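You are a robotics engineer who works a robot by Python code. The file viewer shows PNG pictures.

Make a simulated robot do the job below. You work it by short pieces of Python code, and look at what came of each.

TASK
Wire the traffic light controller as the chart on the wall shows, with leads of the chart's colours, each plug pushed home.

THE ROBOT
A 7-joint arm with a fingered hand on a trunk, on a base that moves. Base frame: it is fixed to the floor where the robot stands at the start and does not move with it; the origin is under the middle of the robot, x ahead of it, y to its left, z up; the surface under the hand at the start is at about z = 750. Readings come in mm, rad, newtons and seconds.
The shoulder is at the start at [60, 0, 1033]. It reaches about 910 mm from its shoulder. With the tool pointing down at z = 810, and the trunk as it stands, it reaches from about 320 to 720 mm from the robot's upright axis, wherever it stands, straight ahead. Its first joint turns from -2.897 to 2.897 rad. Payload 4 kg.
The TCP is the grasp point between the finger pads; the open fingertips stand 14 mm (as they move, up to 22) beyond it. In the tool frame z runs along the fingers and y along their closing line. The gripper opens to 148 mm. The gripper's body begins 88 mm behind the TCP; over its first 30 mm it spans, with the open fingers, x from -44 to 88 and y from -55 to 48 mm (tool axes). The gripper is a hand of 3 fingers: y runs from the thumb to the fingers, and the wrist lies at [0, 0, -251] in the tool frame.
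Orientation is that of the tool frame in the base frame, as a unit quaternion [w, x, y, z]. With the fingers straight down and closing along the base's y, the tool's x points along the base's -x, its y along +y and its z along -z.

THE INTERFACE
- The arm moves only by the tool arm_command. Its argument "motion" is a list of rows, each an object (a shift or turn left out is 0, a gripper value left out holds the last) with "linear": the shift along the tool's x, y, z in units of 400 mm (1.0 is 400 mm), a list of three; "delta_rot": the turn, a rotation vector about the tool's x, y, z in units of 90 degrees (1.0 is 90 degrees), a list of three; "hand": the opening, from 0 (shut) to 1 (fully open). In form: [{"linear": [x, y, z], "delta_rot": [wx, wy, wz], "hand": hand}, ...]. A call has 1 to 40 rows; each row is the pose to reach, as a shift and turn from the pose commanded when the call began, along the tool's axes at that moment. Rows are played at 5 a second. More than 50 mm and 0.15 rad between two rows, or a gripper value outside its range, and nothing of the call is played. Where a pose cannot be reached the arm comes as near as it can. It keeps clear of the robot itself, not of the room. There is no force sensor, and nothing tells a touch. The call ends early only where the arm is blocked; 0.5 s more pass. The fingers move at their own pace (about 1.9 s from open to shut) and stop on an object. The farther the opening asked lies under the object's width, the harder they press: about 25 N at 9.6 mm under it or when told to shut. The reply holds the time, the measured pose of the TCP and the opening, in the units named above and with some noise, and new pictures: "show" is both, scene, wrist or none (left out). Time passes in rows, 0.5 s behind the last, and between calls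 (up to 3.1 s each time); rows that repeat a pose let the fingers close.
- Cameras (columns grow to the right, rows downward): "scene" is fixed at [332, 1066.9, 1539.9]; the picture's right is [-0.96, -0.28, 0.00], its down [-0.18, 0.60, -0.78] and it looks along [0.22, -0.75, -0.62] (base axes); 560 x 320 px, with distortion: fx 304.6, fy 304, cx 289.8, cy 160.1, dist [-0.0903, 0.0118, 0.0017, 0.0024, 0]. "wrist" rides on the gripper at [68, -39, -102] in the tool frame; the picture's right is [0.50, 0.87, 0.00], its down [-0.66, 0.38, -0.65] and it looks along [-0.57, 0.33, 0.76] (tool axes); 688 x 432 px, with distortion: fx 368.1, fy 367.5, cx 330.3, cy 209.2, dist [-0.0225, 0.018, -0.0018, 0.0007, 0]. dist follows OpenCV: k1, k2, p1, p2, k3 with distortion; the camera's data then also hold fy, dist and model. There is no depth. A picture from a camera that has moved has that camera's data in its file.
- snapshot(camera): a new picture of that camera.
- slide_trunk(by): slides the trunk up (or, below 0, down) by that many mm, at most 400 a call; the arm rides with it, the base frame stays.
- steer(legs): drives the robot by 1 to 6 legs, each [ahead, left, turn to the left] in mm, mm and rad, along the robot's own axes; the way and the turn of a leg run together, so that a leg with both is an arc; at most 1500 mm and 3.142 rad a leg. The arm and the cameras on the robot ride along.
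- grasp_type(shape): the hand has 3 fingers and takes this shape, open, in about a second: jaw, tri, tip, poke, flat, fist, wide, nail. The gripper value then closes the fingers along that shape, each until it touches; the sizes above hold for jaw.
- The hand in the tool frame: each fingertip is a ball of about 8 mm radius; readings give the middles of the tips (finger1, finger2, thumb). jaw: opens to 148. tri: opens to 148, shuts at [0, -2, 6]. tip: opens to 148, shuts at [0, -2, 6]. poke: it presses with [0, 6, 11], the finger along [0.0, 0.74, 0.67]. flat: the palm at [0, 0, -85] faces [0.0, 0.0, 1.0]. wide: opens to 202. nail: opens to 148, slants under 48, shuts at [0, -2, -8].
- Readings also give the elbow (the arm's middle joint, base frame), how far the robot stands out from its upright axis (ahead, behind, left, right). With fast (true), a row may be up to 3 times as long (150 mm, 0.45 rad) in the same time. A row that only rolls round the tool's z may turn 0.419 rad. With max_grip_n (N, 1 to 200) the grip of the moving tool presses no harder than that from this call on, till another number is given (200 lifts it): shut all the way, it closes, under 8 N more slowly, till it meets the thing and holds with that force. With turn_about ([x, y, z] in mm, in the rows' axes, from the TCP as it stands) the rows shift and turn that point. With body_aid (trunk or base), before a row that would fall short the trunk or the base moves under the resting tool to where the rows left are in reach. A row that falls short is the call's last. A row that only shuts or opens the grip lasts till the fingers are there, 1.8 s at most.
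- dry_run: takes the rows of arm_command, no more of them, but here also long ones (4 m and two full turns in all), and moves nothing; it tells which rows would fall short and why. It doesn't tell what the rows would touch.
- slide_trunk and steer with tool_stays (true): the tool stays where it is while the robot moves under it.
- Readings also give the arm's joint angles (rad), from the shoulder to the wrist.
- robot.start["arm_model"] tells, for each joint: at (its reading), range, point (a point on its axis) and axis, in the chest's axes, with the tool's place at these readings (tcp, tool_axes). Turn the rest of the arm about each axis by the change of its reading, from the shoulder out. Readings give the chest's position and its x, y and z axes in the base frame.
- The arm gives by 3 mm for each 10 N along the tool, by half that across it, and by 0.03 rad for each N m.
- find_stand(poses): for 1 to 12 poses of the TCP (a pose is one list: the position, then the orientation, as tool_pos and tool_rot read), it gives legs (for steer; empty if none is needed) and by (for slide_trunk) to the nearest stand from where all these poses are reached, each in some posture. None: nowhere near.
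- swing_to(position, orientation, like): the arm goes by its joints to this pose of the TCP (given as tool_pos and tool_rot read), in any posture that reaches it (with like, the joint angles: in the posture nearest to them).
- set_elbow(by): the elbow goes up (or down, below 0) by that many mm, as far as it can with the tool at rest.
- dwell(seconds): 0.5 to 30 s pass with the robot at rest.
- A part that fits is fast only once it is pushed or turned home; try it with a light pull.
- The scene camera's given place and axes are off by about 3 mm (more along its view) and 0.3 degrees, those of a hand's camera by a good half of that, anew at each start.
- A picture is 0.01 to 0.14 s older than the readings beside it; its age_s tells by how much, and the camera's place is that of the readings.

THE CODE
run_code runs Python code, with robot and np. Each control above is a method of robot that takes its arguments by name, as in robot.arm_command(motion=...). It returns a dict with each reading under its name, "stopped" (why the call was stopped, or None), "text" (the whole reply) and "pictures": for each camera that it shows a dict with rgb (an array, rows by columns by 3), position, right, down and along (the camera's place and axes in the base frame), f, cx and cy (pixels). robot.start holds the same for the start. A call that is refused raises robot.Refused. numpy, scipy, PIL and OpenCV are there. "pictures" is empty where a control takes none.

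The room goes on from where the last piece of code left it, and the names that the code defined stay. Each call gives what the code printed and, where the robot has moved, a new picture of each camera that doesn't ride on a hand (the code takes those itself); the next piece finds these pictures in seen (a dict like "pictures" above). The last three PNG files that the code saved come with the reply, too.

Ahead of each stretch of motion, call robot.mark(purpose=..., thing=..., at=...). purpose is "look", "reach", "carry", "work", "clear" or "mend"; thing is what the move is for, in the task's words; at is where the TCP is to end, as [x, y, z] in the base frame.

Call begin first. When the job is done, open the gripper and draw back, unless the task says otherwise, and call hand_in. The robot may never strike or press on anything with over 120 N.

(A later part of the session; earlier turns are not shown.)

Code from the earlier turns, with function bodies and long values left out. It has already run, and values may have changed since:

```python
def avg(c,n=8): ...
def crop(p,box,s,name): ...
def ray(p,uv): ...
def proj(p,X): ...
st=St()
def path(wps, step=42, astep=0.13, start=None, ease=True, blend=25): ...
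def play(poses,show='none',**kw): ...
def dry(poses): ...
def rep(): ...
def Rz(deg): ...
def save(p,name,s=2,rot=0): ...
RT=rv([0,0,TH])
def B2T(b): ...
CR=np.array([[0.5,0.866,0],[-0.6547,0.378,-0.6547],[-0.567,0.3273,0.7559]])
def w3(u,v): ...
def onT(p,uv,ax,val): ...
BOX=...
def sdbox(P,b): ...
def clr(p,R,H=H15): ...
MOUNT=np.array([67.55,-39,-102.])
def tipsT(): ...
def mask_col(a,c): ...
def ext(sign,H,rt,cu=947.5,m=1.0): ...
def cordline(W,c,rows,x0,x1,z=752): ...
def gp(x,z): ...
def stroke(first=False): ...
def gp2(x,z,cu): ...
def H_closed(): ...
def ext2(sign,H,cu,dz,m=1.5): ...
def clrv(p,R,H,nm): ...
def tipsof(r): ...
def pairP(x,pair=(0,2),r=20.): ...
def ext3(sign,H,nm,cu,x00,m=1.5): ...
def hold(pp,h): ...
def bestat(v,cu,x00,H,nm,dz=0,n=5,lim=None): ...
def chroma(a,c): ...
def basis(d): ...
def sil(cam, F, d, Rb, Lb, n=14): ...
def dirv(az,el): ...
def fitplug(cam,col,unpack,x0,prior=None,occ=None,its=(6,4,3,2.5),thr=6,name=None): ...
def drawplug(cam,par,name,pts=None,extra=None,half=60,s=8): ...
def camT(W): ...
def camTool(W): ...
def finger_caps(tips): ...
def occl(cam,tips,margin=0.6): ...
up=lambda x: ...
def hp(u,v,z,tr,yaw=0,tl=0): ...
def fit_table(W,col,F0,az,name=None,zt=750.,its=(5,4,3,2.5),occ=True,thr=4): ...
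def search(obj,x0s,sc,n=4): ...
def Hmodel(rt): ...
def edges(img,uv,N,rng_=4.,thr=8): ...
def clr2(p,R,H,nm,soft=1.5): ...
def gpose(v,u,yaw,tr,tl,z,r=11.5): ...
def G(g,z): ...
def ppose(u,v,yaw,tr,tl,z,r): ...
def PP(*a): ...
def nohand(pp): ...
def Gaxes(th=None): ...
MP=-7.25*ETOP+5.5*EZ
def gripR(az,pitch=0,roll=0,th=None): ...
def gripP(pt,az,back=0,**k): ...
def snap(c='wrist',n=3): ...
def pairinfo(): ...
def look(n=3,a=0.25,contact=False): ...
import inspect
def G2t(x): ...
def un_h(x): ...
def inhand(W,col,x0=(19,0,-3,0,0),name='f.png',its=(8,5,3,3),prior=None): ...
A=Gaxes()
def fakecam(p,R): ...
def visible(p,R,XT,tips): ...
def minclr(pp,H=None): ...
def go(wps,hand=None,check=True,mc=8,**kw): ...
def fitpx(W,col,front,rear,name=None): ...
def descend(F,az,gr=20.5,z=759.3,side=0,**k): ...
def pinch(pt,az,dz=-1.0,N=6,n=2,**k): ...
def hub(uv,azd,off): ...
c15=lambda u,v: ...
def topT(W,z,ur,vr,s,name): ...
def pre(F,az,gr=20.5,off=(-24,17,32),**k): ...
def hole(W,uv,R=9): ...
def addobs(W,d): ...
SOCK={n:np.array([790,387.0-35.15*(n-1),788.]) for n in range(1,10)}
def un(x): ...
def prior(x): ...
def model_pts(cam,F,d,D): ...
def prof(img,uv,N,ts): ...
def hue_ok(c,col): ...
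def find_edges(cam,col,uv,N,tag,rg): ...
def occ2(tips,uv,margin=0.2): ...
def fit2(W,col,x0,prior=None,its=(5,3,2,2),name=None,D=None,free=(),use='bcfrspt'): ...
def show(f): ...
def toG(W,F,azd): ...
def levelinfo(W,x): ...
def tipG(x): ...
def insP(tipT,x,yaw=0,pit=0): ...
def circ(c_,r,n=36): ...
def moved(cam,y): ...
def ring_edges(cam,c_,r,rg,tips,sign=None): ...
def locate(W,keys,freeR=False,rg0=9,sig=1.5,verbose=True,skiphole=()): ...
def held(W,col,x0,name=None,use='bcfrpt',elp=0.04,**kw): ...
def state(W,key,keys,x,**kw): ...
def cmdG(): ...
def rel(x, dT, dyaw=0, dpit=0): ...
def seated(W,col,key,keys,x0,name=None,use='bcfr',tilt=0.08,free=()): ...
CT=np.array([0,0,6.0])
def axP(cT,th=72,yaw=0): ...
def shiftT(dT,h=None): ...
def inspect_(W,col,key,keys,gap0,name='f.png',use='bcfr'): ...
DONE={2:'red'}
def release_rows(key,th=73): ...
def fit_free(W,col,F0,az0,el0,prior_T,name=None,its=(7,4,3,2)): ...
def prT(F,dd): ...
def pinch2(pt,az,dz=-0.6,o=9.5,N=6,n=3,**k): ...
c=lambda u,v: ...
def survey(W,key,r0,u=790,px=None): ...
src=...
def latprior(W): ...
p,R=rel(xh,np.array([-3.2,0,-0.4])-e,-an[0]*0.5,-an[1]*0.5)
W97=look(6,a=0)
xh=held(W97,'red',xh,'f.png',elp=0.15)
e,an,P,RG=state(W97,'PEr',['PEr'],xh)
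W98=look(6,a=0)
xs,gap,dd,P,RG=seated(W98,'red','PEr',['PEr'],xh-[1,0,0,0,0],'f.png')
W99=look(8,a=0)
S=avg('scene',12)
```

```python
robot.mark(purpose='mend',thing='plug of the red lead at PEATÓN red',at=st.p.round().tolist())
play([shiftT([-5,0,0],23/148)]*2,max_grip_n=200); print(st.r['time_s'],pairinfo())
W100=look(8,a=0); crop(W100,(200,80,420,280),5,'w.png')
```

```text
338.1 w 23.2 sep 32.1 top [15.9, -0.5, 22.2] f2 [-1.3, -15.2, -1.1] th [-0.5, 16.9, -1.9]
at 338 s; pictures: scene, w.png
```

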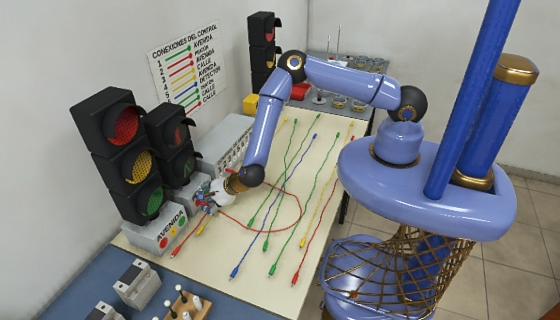

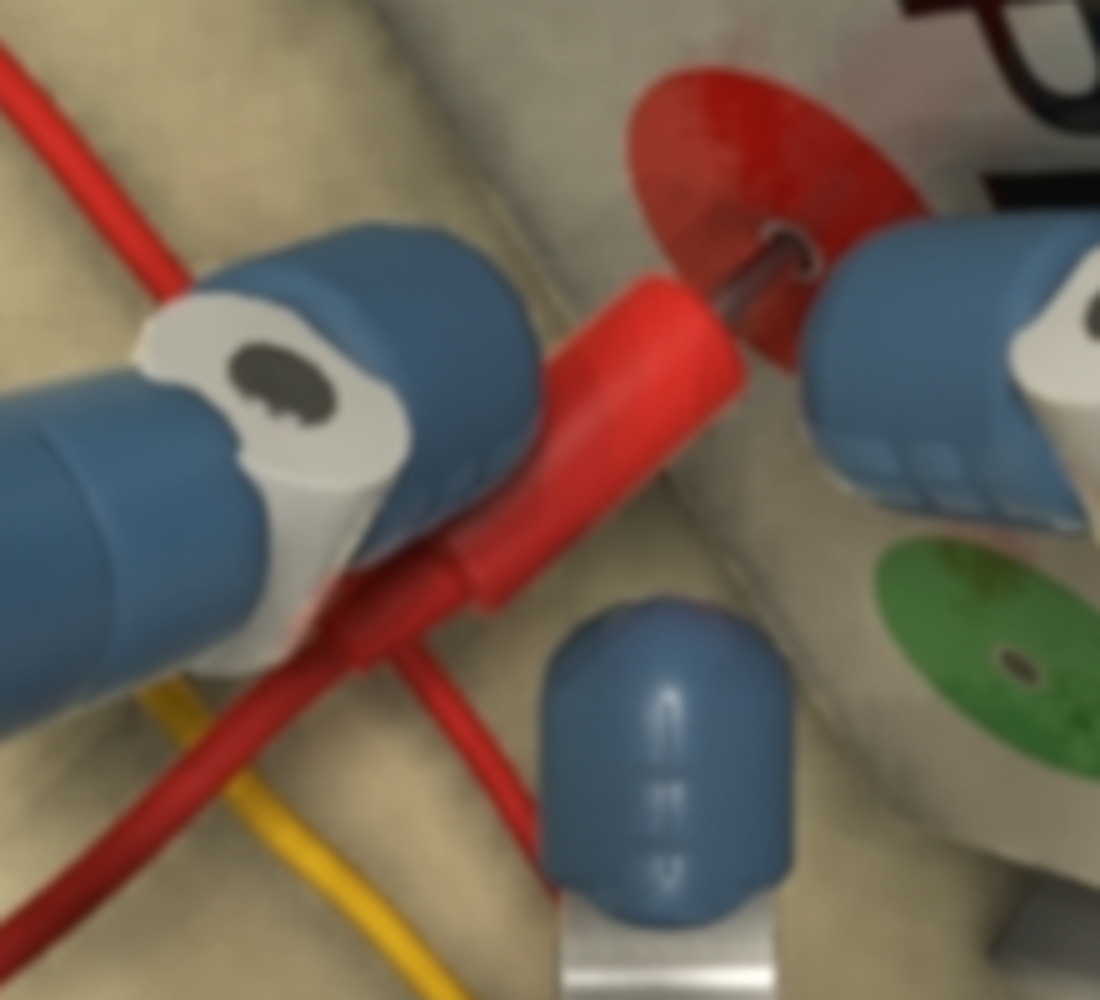

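```python
xs,gap,dd,P,RG=seated(W100,'red','PEr',['PEr'],[21,-1,-6,0,0.35],'f.png',tilt=1.0)
F=P+RG@xs[:3]; off=P-cmdG()[0]; print(F-SOCK['PEr'],off)
Cg=F-18.5*dd; print(Cg-SOCK['PEr'])
p,R=axP(Cg-off,74,yaw=np.degrees(np.arctan2(dd[1],dd[0]))); Hh,nmh=Hmodel(19.5); X=B2T(p+Hh[:,:3]@R.T); print({str(nm):float((X[:,2]-Hh[:,3])[nmh==nm].min().round(1)) for nm in set(nmh)},clr(B2T(p),RT.T@R,Hh))
print(dry(path([(p,R)],astep=0.1,step=6))[:200])
```

```text
holes [] rings {'PEr': 17} shift [ 0.08  0.21 -0.49] rot [ 0.6 -0.6 -0.4] [] rms 0.19
F [22.09 -0.73 -3.86] az,el [-5.6 14.2] [] sd [0.47 0.27 0.34] [1.2 2. ] rms 0.19 [18, 1, 7, 3, 0, 0, 0] {'b': 0.03, 'c': -0.44, 'f': -0.0, 'r': -0.01}
GAP 12.35 yaw,pitch [-3.3  5.4] pair mid - axis [-0.  -0.7  8.2] pair rel socket [-34.7   1.4   4.7]
[-12.34617911   0.68126787  -1.14917111] [ 0.0822524   0.29876301 -0.49807011]
[-30.73481461   1.74434154  -2.87484743]
{'f1': 796.2, 'th': 764.3, 'palm': 766.4, 'f2': 764.8, 'wrist': 813.8, 'cam': 836.3} 15.951098064398025
every row is in reach
fingertips at the last pose, as now bent (base frame): [[807.0, 468.0, 805.0], [796.0, 453.0, 777.0], [801.0, 485.0, 777.0]]
at 338 s; pictures: scene, f.png
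```

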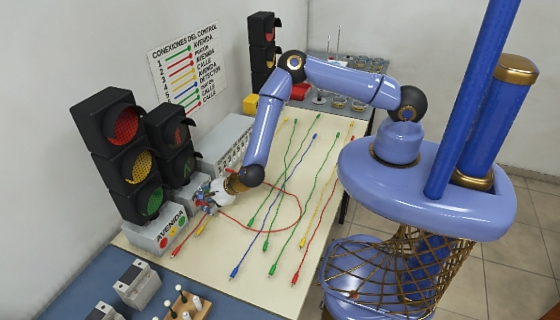

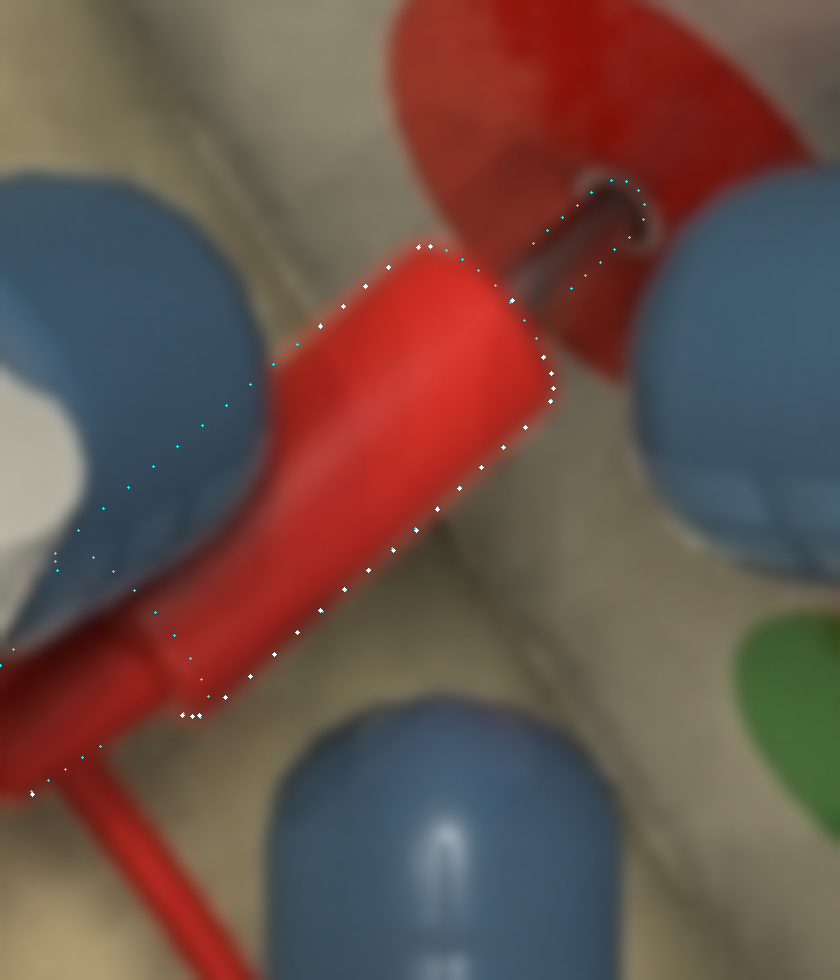

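```python
play(nohand(path([(p,R)],astep=0.1,step=6))); print(st.r['time_s'],st.r['fingertips'])
W101=look(5,a=0); P,RG,c2=locate(W101,['PEr','PEg'],skiphole=['PEr'])
def xfromT(F,dd,P,RG): d_=dd@RG; return np.r_[(F-P)@RG,np.arctan2(d_[1],d_[0]),np.arcsin(d_[2])]
xs,gap,dd,P,RG=seated(W101,'red','PEr',['PEr','PEg'],xfromT(F,dd,P,RG),'f.png',tilt=0.3)
F=P+RG@xs[:3]; Cc=P+RG@((CT-MP)@A); print('C rel plug',(Cc-F).round(2),'along',((Cc-F)@dd).round(1),'off axis',((Cc-F)-((Cc-F)@dd)*dd).round(2))
```

```text
339.8 [[17.1, 10.5, 6.2], [-15.7, 8.5, 7.0], [0.6, -19.2, 6.1]]
holes ['PEg'] rings {'PEr': 21, 'PEg': 21} shift [ 0.39 -0.94 -0.44] rot [5.7 1.5 2.9] [] rms 0.75
holes ['PEg'] rings {'PEr': 21, 'PEg': 21} shift [ 0.39 -0.94 -0.44] rot [5.7 1.5 2.9] [] rms 0.75
F [23.35  0.07  0.7 ] az,el [ 3.  -8.2] [] sd [0.38 0.23 0.33] [1.  1.2] rms 0.22 [24, 10, 0, 6, 0, 0, 0] {'b': 0.05, 'c': 0.14, 'r': -0.06}
GAP 10.82 yaw,pitch [-0.1  9.7] pair mid - axis [-0.   2.  -6.3] pair rel socket [-32.3   2.2 -12.4]
C rel plug [-19.49   0.94  -1.02] along -19.4 off axis [-0.38  0.92  2.25]
at 340 s; pictures: scene, f.png
```

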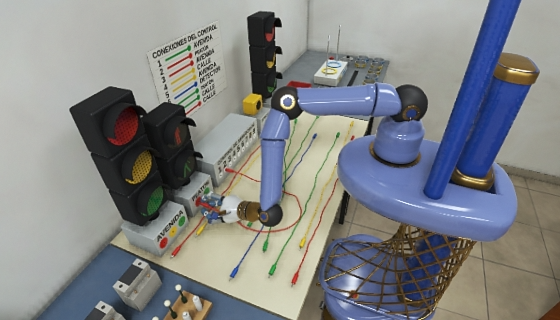

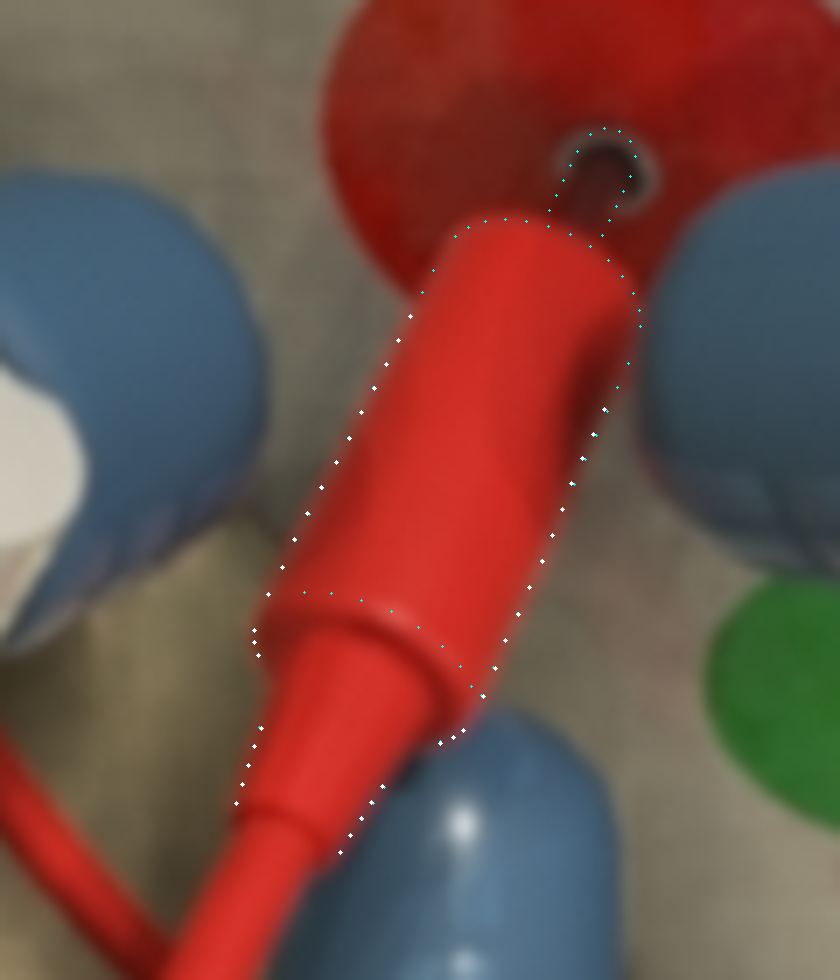

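```python
for W in (W101,W98,W100): 
    P_,RG_,c_=locate(W,['PEr'],skiphole=['PEr']); h=hole(W,proj(c_,[SOCK['PEg']])[0]); 
    if h is not None: d_=ray(c_,h)[0]; print((c_['position']+d_*(790-c_['position'][0])/d_[0]).round(2))
play([shiftT([0.8,-0.3,-1.0],0.0)]*3,max_grip_n=20); print(st.r['time_s'],st.r['grip_width'],st.r['fingertips'])
W102=look(5,a=0); P,RG,c2=locate(W102,['PEr'],skiphole=['PEr'])
xs,gap,dd,P,RG=seated(W102,'red','PEr',['PEr'],xfromT(F,dd,P,RG),'f.png',tilt=0.3)
F=P+RG@xs[:3]; Cc=P+RG@((CT-MP)@A); print('C rel socket',(Cc-SOCK['PEr']).round(2),'along',((Cc-F)@dd).round(1),'off axis',((Cc-F)-((Cc-F)@dd)*dd).round(2))
```

```text
holes [] rings {'PEr': 21} shift [ 0.    0.03 -0.55] rot [ 0.4  1.  -0.6] [] rms 0.16
[790.   483.18 788.14]
holes [] rings {'PEr': 20} shift [0.03 0.31 0.2 ] rot [ 0.2  1.5 -0.9] [] rms 0.37
[790.   482.69 787.58]
holes [] rings {'PEr': 17} shift [ 0.08  0.21 -0.49] rot [ 0.6 -0.6 -0.4] [] rms 0.19
[790.   482.51 787.93]
340.9 9.9 [[11.2, 6.6, 6.3], [-9.5, 6.0, 5.1], [0.3, -11.5, 5.7]]
holes [] rings {'PEr': 22} shift [ 0.35  0.77 -0.48] rot [0.9 1.3 0.2] [] rms 0.21
holes [] rings {'PEr': 22} shift [ 0.35  0.77 -0.48] rot [0.9 1.3 0.2] [] rms 0.21
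F [21.91 -0.41  2.74] az,el [  0.5 -11.4] [] sd [0.68 0.28 0.44] [1.3 1.4] rms 0.25 [7, 10, 0, 5, 0, 0, 0] {'b': -0.02, 'c': 0.17, 'r': -0.1}
GAP 12.26 yaw,pitch [-2.6  6.6] pair mid - axis [-0.   0.7 -5.3] pair rel socket [-31.8   2.2  -9. ]
C rel socket [-29.73   2.01  -4.03] along -17.7 off axis [ 0.08  0.56 -0.5 ]
at 341 s; pictures: scene, f.png
```

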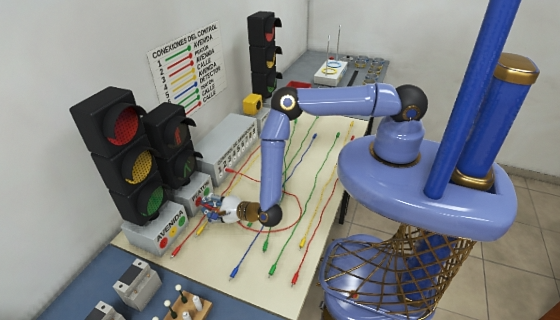

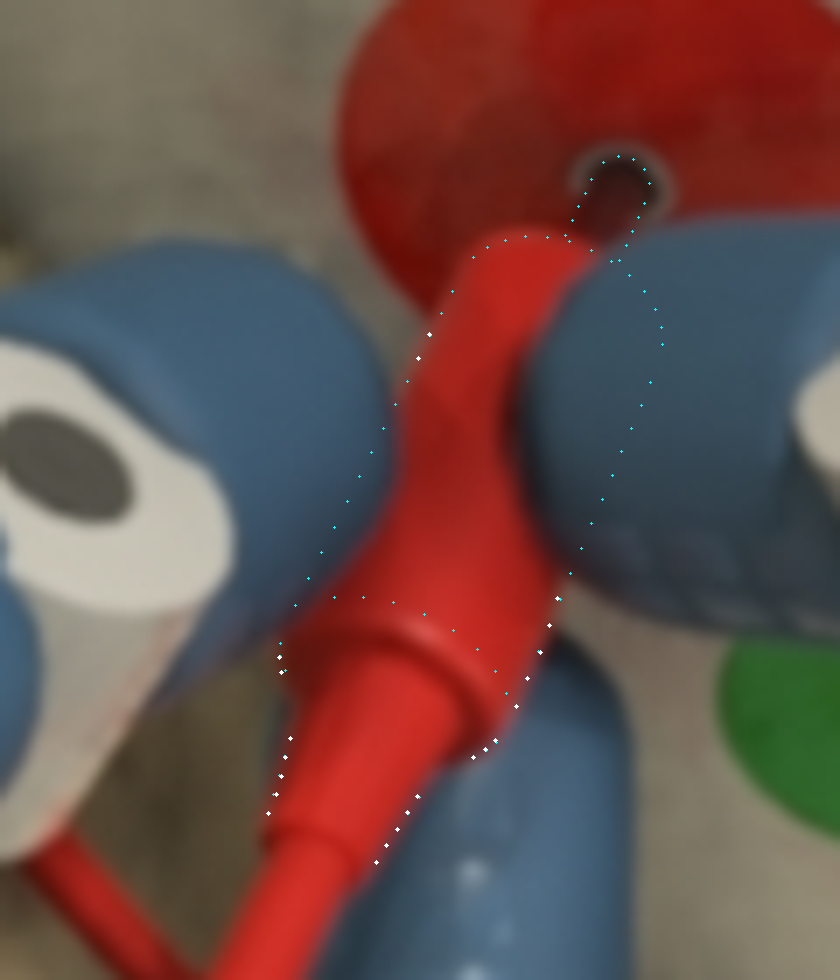

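```python
robot.mark(purpose='work',thing='plug of the red lead into PEATÓN red',at=axP(SOCK['PEr']-[17,0,0],68)[0].round().tolist())
pp=[rel(xs,[du,0,0],2.8*f_,-6.8*f_)+(None,) for du,f_ in ((0.3,0.5),(1,1),(4,1),(8,1),(12,1),(14,1))]
play(pp); print(st.r['time_s'],st.r['grip_width'],st.r['fingertips'])
W103=look(4,a=0); xs,gap,dd,P,RG=inspect_(W103,'red','PEr',['PEr'],4)
```

```text
342.5 10.0 [[9.9, 6.3, 5.2], [-9.5, 6.0, 5.1], [-0.5, -11.0, 4.9]]
holes [] rings {'PEr': 15} shift [-4.06  0.76  0.14] rot [0.5 3.4 0.7] [] rms 0.3
holes [] rings {'PEr': 15} shift [-4.06  0.76  0.14] rot [0.5 3.4 0.7] [] rms 0.3
F [20.34 -0.43  2.66] az,el [  0.6 -13.2] [] sd [0.59 0.18 0.25] [1.2 1.4] rms 0.26 [4, 10, 0, 4, 0, 0, 0] {'b': -0.16, 'c': 0.17, 'r': -0.12}
GAP 4.45 yaw,pitch [ 0.2 -2.1] pair mid - axis [ 0.   0.3 -5.7] pair rel socket [-23.7   0.1  -4.6]
C rel socket [-20.62   0.47   0.17] lag [-4.28  0.87 -0.16]
at 343 s; pictures: scene, f.png
```

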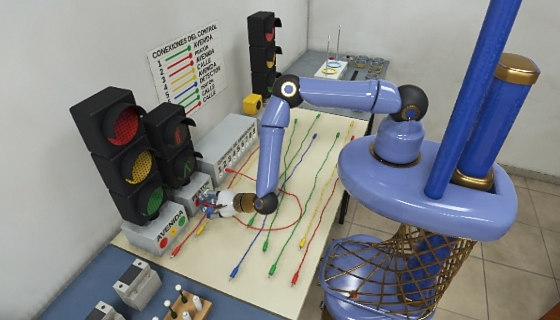

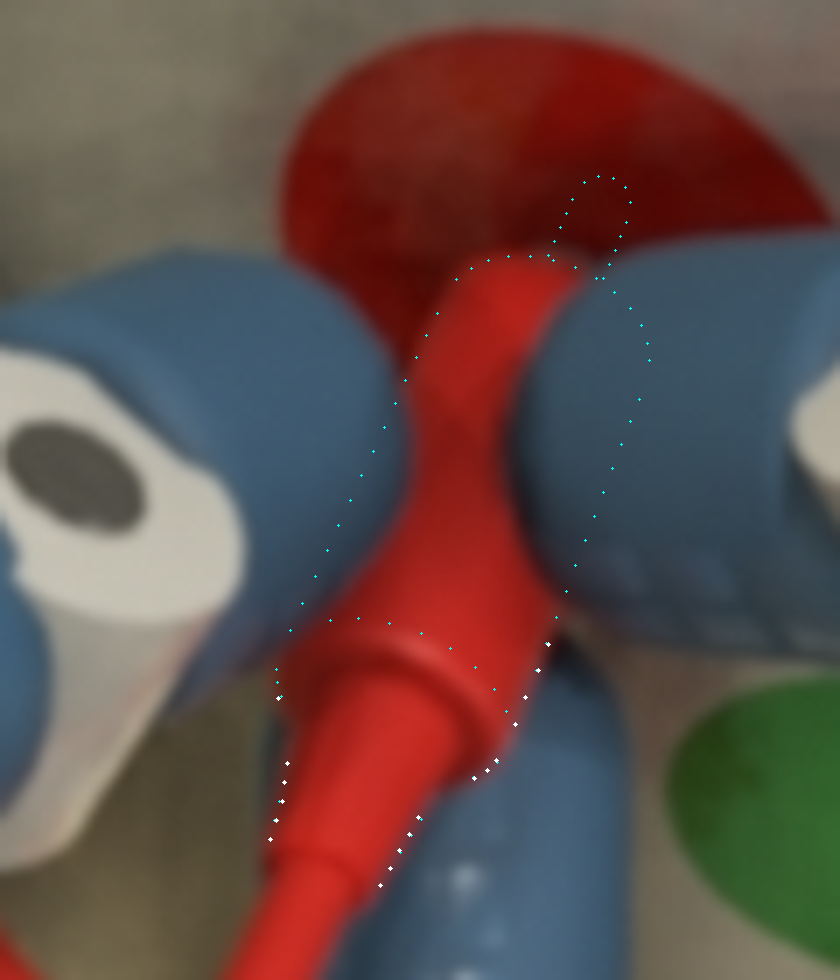

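```python
exec(src.replace("(not hue_ok(p[j-10],col) or hue_ok(p[j+11],col))","(not hue_ok(p[j-10],col) or (tag[i]!='f' and hue_ok(p[j+11],col)))"))
play([shiftT([du,-0.3,0]) for du in (3.5,7,9.5,10.3)]); print(st.r['time_s'],st.r['grip_width'],st.r['fingertips'])
W104=look(4,a=0); xs,gap,dd,P,RG=inspect_(W104,'red','PEr',['PEr'],0.5,'f0.png')
lag=(P-cmdG()[0])[0]
play([shiftT([du,0,0]) for du in (lag*0.55,lag-1.5,lag-3.3)]); print(st.r['time_s'],st.r['grip_width'],st.r['fingertips'])
W105=look(4,a=0); xs,gap,dd,P,RG=inspect_(W105,'red','PEr',['PEr'],0.5)
```

```text
343.4 10.8 [[9.9, 6.7, 4.0], [-8.8, 6.2, 4.7], [-0.5, -11.0, 4.9]]
holes [] rings {} shift [0. 0. 0.] rot [0. 0. 0.] [] rms nan
holes [] rings {} shift [0. 0. 0.] rot [0. 0. 0.] [] rms nan
F [13.04  0.19  5.4 ] az,el [ -5.9 -16. ] [] sd [0.85 0.59 1.  ] [3.1 4.6] rms 0.55 [6, 5, 3, 0, 0, 0, 0] {'b': -0.26, 'c': 0.25, 'f': -0.12}
GAP -2.42 yaw,pitch [-6.1 -4.8] pair mid - axis [-0.  -1.7 -6.9] pair rel socket [-9.2 -0.9 -4. ]
C rel socket [-6.05 -0.68  0.34] lag [0.01 0.02 0.  ]
344.3 10.8 [[9.9, 6.7, 4.0], [-8.8, 6.2, 4.7], [-0.5, -11.0, 4.9]]
holes [] rings {} shift [0. 0. 0.] rot [0. 0. 0.] [] rms nan
holes [] rings {} shift [0. 0. 0.] rot [0. 0. 0.] [] rms nan
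F [12.41  0.43  4.98] az,el [ -9.1 -20.9] [] sd [1.42 1.07 1.54] [1.3 1.8] rms 0.39 [7, 5, 4, 0, 0, 0, 0] {'b': -0.14, 'c': 0.15, 'f': 0.05}
GAP 1.40 yaw,pitch [-9.1 -9.7] pair mid - axis [-0.  -2.6 -7.5] pair rel socket [-12.5  -0.9  -4. ]
C rel socket [-9.34 -0.68  0.34] lag [0.01 0.02 0.  ]
at 344 s; pictures: scene, f0.png, f.png
```

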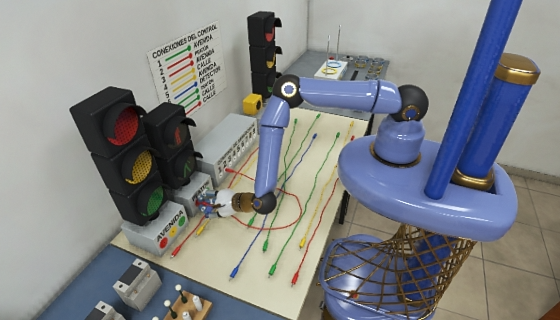

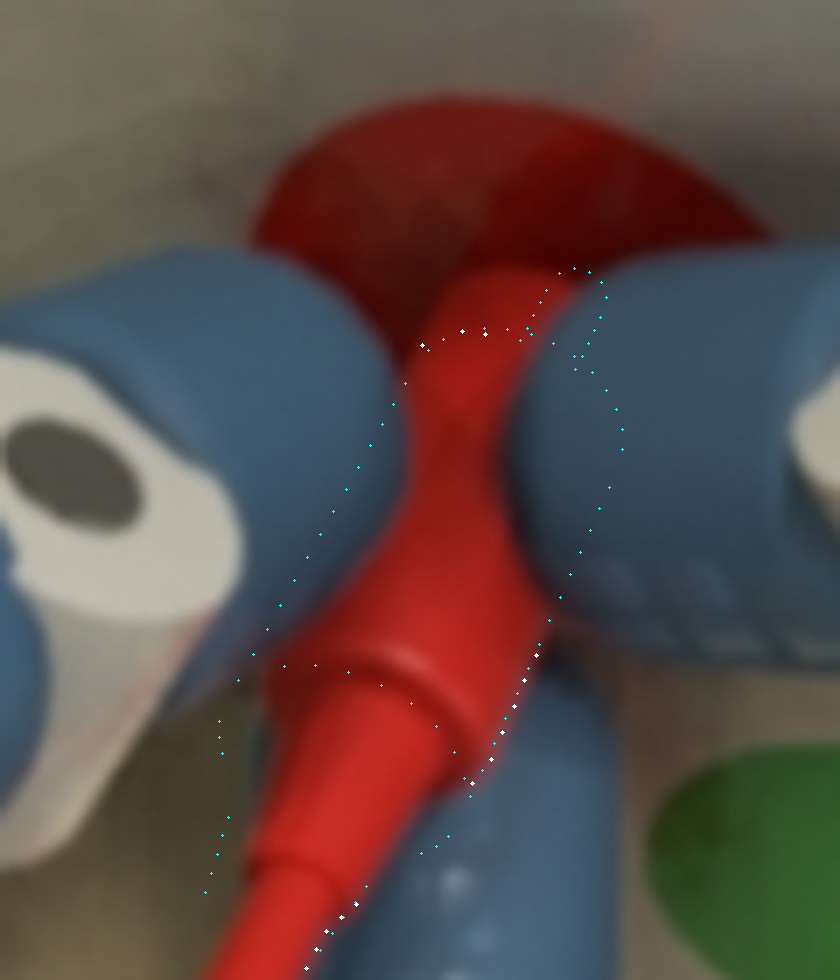

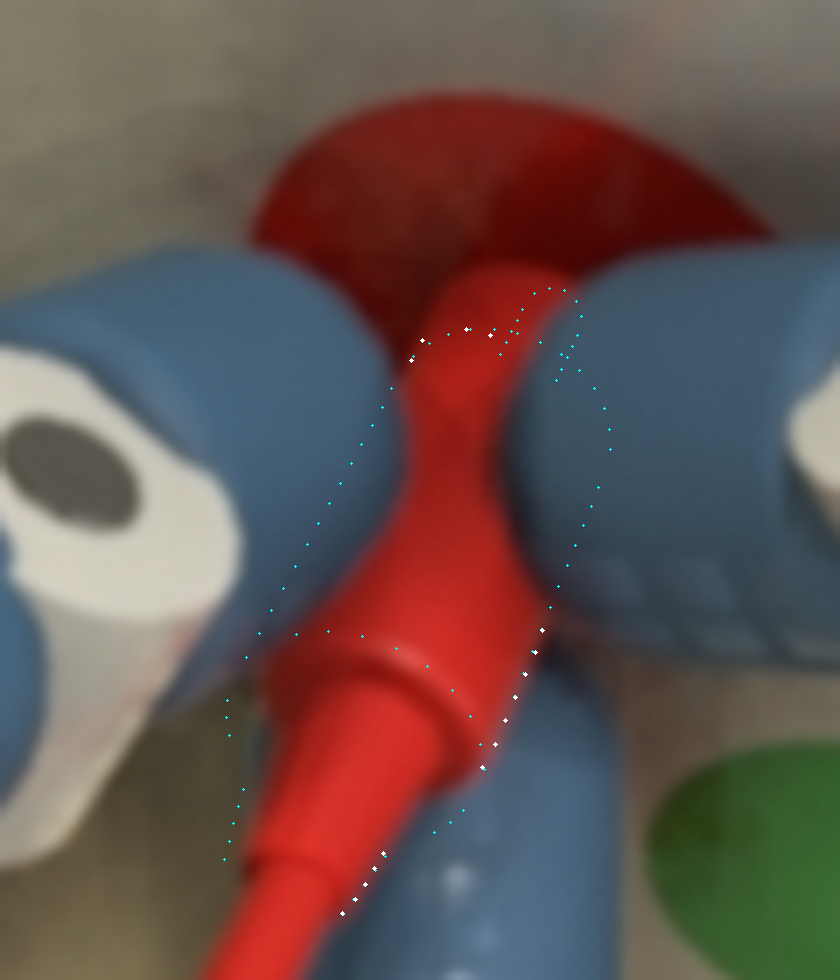

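```python
def usemeas(W):
    pos,Rr=W['raw']; Rm=W['tcp'][1]; pc=pos-(Rr.T@CR)@MOUNT; p=(pc+W['meas'][0])/2
    W['position']=p+Rm@MOUNT; W['tcp']=(p,Rm); return W
def lookm(n=4): return usemeas(look(n,a=0))
s_=inspect.getsource(locate).replace("for rg in (3.5,2):","for rg in ((3.5,2) if H else (6,3.5,2)):"); exec(s_)
for W in (W104,W105):
    usemeas(W); xs,gap,dd,P,RG=inspect_(W,'red','PEr',['PEr'],0.5,'f.png')
```

```text
holes [] rings {'PEr': 12} shift [-0.24  0.57 -0.69] rot [1.  1.  0.4] [] rms 0.15
holes [] rings {'PEr': 12} shift [-0.24  0.57 -0.69] rot [1.  1.  0.4] [] rms 0.15
F [20.52 -1.31  1.4 ] az,el [  1.  -11.9] [] sd [0.24 0.13 0.17] [0.7 0.8] rms 0.29 [6, 10, 7, 4, 0, 0, 0] {'b': -0.47, 'c': 0.01, 'f': -0.08, 'r': -0.16}
GAP 0.07 yaw,pitch [ 0.6 -0.7] pair mid - axis [-0.   1.4 -3.5] pair rel socket [-19.8   1.3  -3.2]
C rel socket [-16.65   1.49   1.19] lag [-7.3   2.2   0.85]
holes [] rings {'PEr': 13} shift [-0.34  0.61 -0.54] rot [0.9 1.2 0.5] [] rms 0.14
holes [] rings {'PEr': 13} shift [-0.34  0.61 -0.54] rot [0.9 1.2 0.5] [] rms 0.14
F [20.75 -1.28  1.29] az,el [  1.2 -11.5] [] sd [0.24 0.13 0.18] [0.7 0.9] rms 0.28 [6, 10, 7, 4, 0, 0, 0] {'b': -0.43, 'c': 0.0, 'f': -0.09, 'r': -0.19}
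GAP 0.09 yaw,pitch [ 0.8 -0.3] pair mid - axis [-0.   1.5 -3.3] pair rel socket [-20.    1.2  -3.1]
C rel socket [-16.91   1.46   1.28] lag [-7.57  2.16  0.94]
at 344 s; pictures: f.png
```

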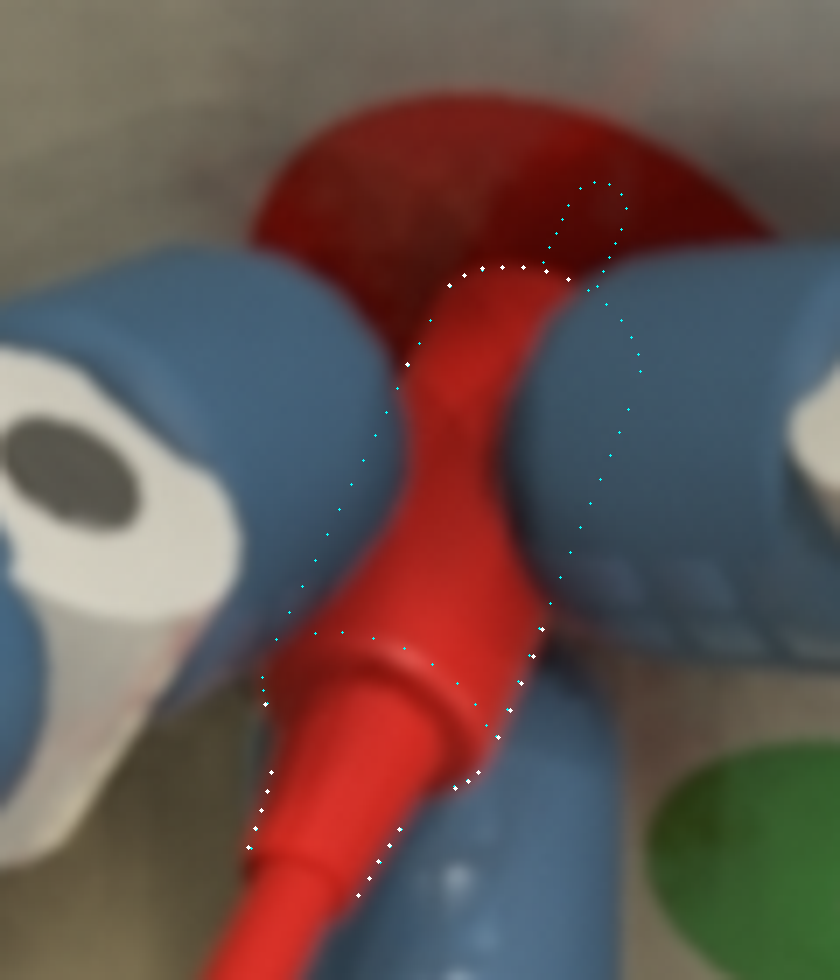

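```python
lag=(P-cmdG()[0]); 
play([shiftT([du,lag[1]*f_,lag[2]*f_]) for du,f_ in ((lag[0]*0.6,0.5),(lag[0]-1.5,0.7),(lag[0]-3.3,0.7))]); print(st.r['time_s'],st.r['grip_width'],st.r['fingertips'])
W106=lookm(4); xs,gap,dd,P,RG=inspect_(W106,'red','PEr',['PEr'],0.2,None)
DONE['PEr']='red'
def addplug(key):
    s_=SOCK[key]; BOX['plug%s'%key]=([s_[0]-38,s_[1]-6,s_[2]-6],[s_[0],s_[1]+6,s_[2]+6])
addplug(2)
Hh,nmh=Hmodel(18.5)
def clrs(pose,H=None):
    p,R=pose[:2]; H=Hh if H is None else H; X=B2T(p+H[:,:3]@R.T); out={}
    for kb,b in BOX.items():
        dd_=sdbox(X,b)-H[:,3]; i=dd_.argmin()
        if dd_[i]<15: out[kb]=(round(float(dd_[i]),1),str(nmh[i]))
    return out
addplug('PEr')
for az_ in (45,50,55,60):
    for pit in (-8,-14):
        R=gripR(az_,pit)@A; pt_=np.array([778.5,697,760.5])-R@np.array([-0.5,-15.5,-1.5]); print(az_,pit,pt_.round(1),clrs(gripP(pt_,az_,pitch=pit)))
```

```text
345.1 10.3 [[10.6, 6.3, 5.3], [-8.7, 6.6, 5.0], [-0.5, -11.0, 4.9]]
holes [] rings {'PEr': 13} shift [-0.37  0.3  -0.65] rot [0.7 1.1 0. ] [] rms 0.21
holes [] rings {'PEr': 13} shift [-0.37  0.3  -0.65] rot [0.7 1.1 0. ] [] rms 0.21
F [22.1  -0.85  1.45] az,el [  2.1 -12.2] [] sd [0.25 0.13 0.21] [0.8 0.9] rms 0.32 [5, 10, 7, 4, 0, 0, 0] {'b': -0.58, 'c': 0.01, 'f': -0.05, 'r': -0.25}
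GAP 0.42 yaw,pitch [ 1.5 -0.8] pair mid - axis [-0.   1.2 -4. ] pair rel socket [-21.5   0.7  -3.4]
C rel socket [-18.54   1.05   0.87] lag [ 1.69  0.25 -0.13]
45 -8 [768.  708.5 761.9] {'av': (0.0, 'f1')}
45 -14 [768.1 708.6 761.8] {'av': (-1.4, 'f1')}
50 -8 [767.1 707.5 761.9] {'av': (1.8, 'f2')}
50 -14 [767.2 707.6 761.8] {'av': (0.8, 'f1')}
55 -8 [766.2 706.5 761.9] {'av': (1.7, 'f2')}
55 -14 [766.3 706.6 761.8] {'av': (1.7, 'f2')}
60 -8 [765.4 705.4 761.9] {'av': (-0.2, 'f2')}
60 -14 [765.5 705.5 761.8] {'av': (-1.4, 'f2')}
at 345 s; pictures: scene
```

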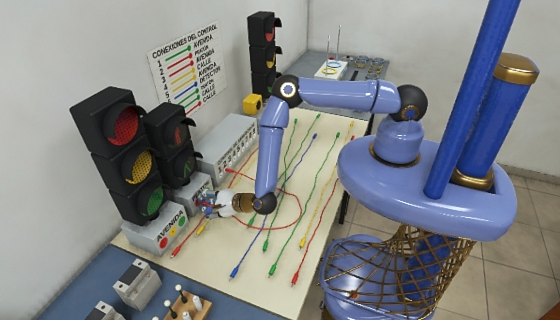

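```python
import inspect
S=snap('scene',n=4) if 'cam' in inspect.signature(snap).parameters else None
```

```text
(c='wrist', n=3)
at 345 s; pictures: none, as the robot has not moved
```

```python
S=avg('scene',8); save(S,'s.png',2.5); topT(S,755,(330,830),(-290,790),1.3,'t.png'); W=lookm(3); save(W,'w.png',2); rep()
```

```text
t 345.1 pos [809.2, 466.7, 791.5] err [ 2.1 -0.6 -0.1] rerr [ 0.002 -0.003 -0.002] w 10.3 tips [[10.6, 6.3, 5.3], [-8.7, 6.6, 5.0], [-0.5, -11.0, 4.9]] q [-0.251, 1.401, 0.585, 1.677, 0.525, -1.347, 0.456] base [172.2, 236.1, -0.092]
at 345 s; pictures: s.png, t.png, w.png
```

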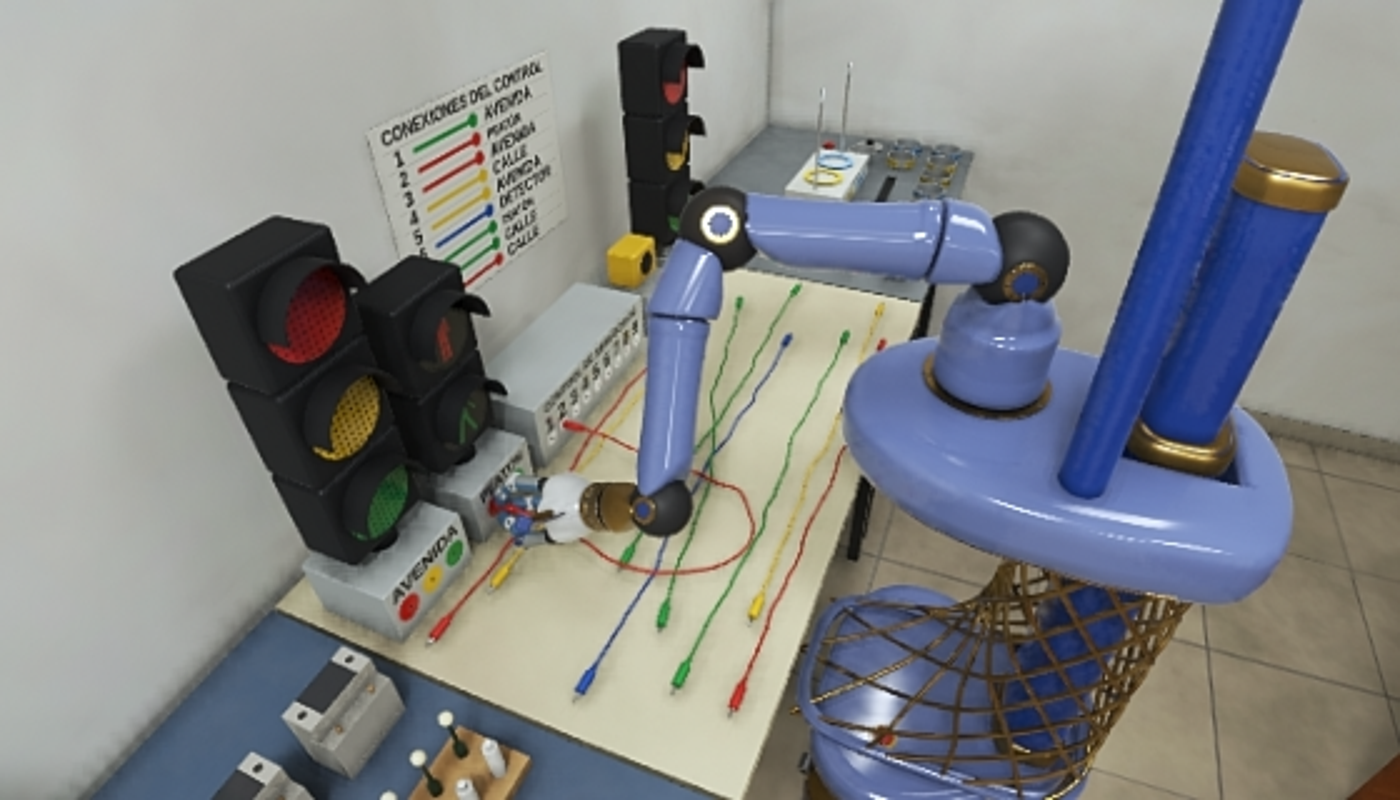

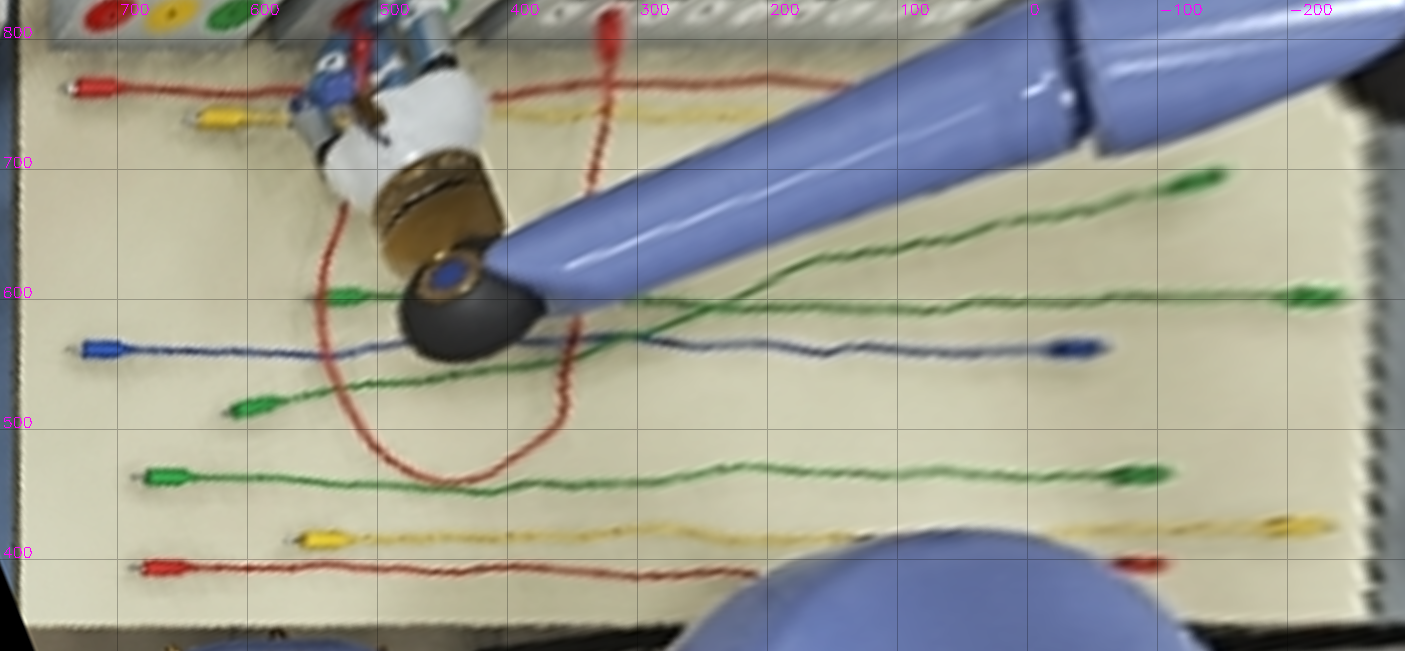

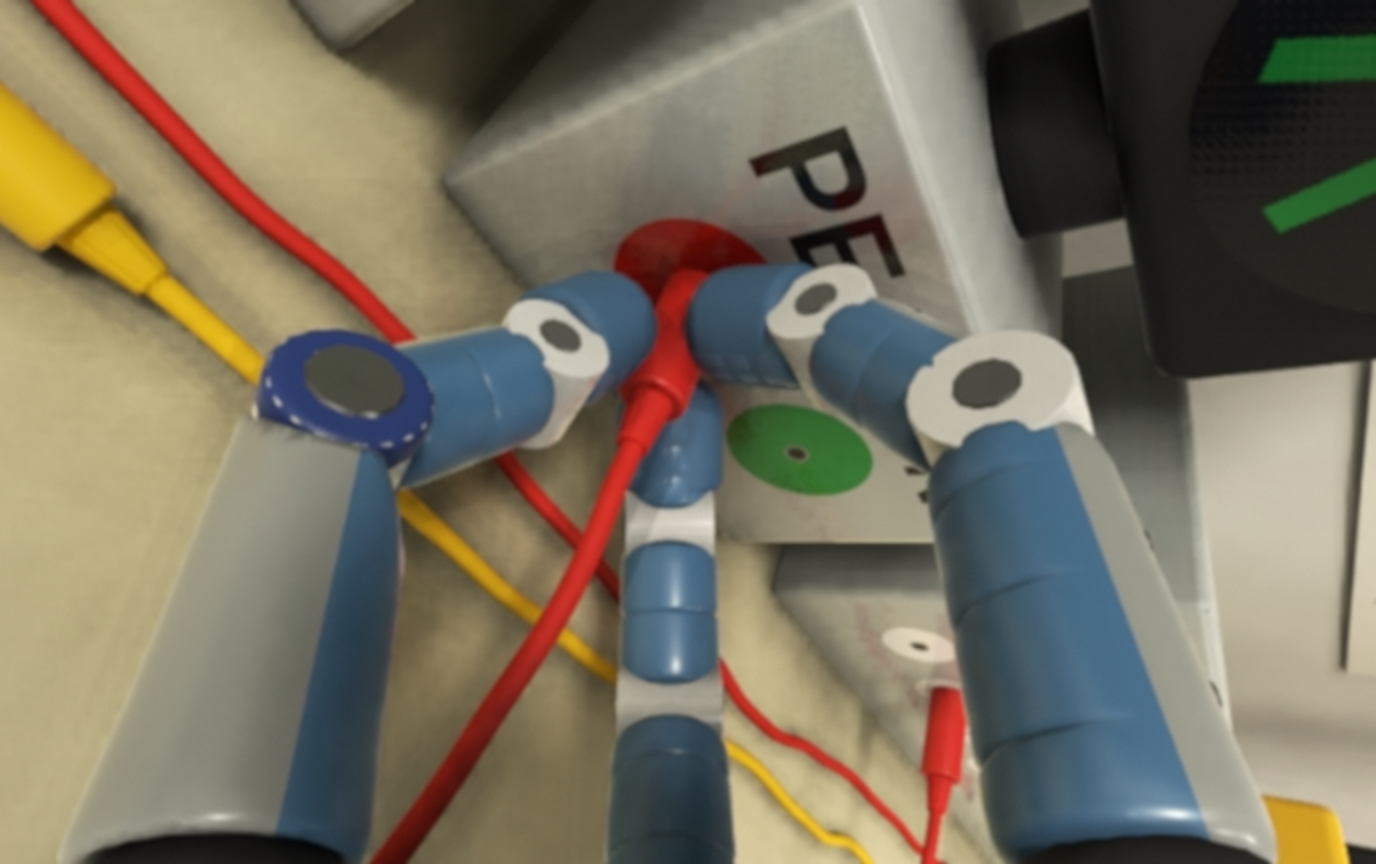

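```python
rr=release_rows('PEr',67)
az=52; ptS=np.array([766.5,707,761.9])
preS=gripP(ptS+Rz(az)@np.array([-24,17,32.]),az,pitch=-8)
mid=gripP([725,600,835],20,pitch=-4)
pp=path([mid,preS],start=rr[-1][:2])
print('clr',minclr(pp),[clrs(q) for q in pp[::3]])
print(dry(rr+hold(pp,22/148)))
print(B2T(np.array([*st.r['robot x, y, heading'][:2],0])),st.r['trunk travel left (down, up)'])
```

```text
clr 10.3 [{'plugPEr': (10.0, 'f2')}, {}, {}]
every row is in reach
fingertips at the last pose, as now bent (base frame): [[803.0, 643.0, 809.0], [803.0, 627.0, 796.0], [788.0, 640.0, 796.0]]
[151.40900661 249.94271887   0.        ] [-563.0, 27.0]
at 345 s; pictures: scene
```

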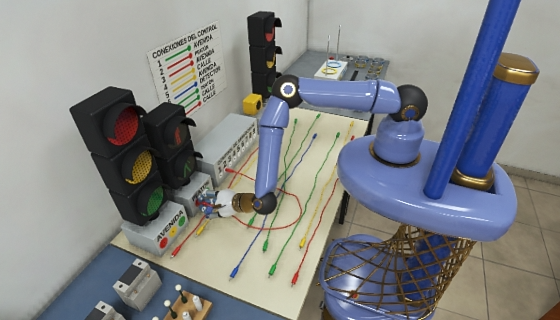

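```python
robot.mark(purpose='clear',thing='red lead, plug in PEATÓN red',at=rr[-1][0].round(0).tolist())
play(rr,max_grip_n=200)
robot.mark(purpose='reach',thing='red lead for AVENIDA, left plug',at=preS[0].round(0).tolist())
go([mid,preS],hand=19/148); rep()
W=look(4); save(W,'w.png',2)
```

```text
t 349.4 pos [796.7, 633.9, 800.6] err [ 0.9  0.4 -2.4] rerr [-0.006  0.002 -0.004] w 19.3 tips [[15.2, 8.6, 6.1], [-14.7, 9.5, 6.0], [0.0, -17.7, 6.0]] q [-0.208, 1.279, 0.648, 1.477, 0.389, -0.284, -0.087] base [171.9, 236.1, -0.092]
at 349 s; pictures: scene, w.png
```

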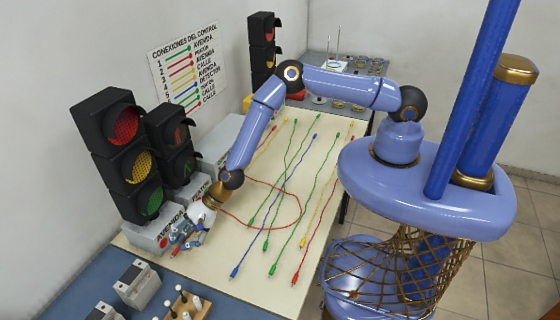

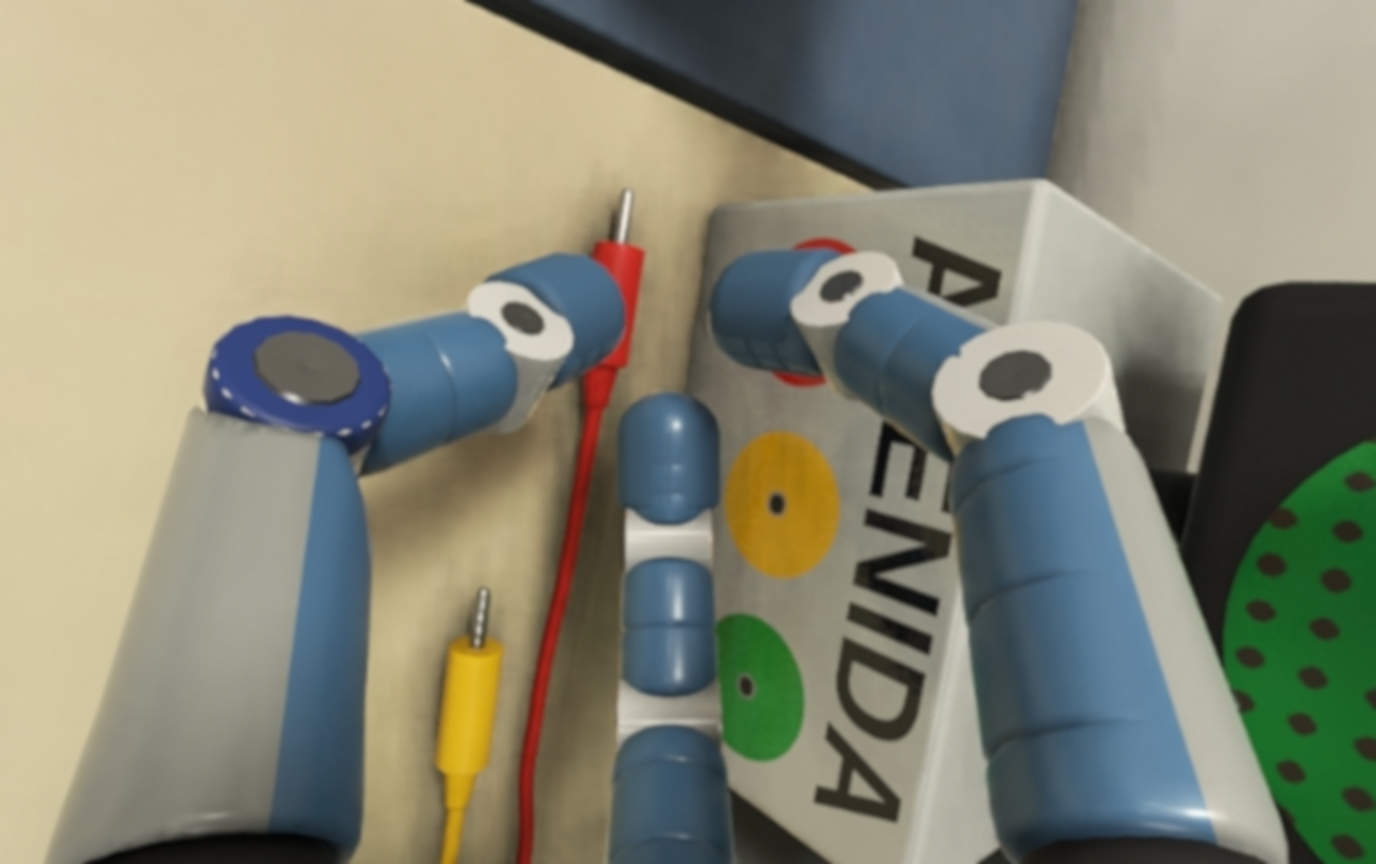

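```python
addplug('PEr'); DONE={2,'PEr'}
Fr,azr=fitpx(W,'red',(620,248),(604,365),'f.png')
Fy,azy=fitpx(W,'yellow',(476,648),(462,770),'g.png')
cy,ry=survey(W,'AVy',17,px=w3(777,504)); cg,rg_=survey(W,'AVg',17,px=w3(746,686))
cam=camT(W)
print('panel foot',onT(W,[w3(712,212),w3(690,380)],2,750).round(1), 'corner',onT(W,[w3(712,212),w3(1040,183)],0,790).round(1))
print(W['res'])
```

```text
red [759.3 726.3 756. ] 89.2 init [759.4 726.2 756. ] 90.6 rms 0.53 26
yellow [735.6 631.  756. ] 90.1 init [735.5 630.9 756. ] 91.0 rms 0.42 42
AVy [790.   672.36 790.39] r 17.0 35 rms 0.38 cam [655.1 702.3 899.1]
AVg [790.   627.3  790.36] r 17.05 21 rms 0.46 cam [655.1 702.3 899.1]
panel foot [[792.4 742.9 750. ]
 [793.9 697.1 750. ]] corner [[790.  742.2 752.6]
 [790.  743.2 837.2]]
[ 0.79451186  0.46920078 -1.23445699]
at 349 s; pictures: f.png, g.png
```

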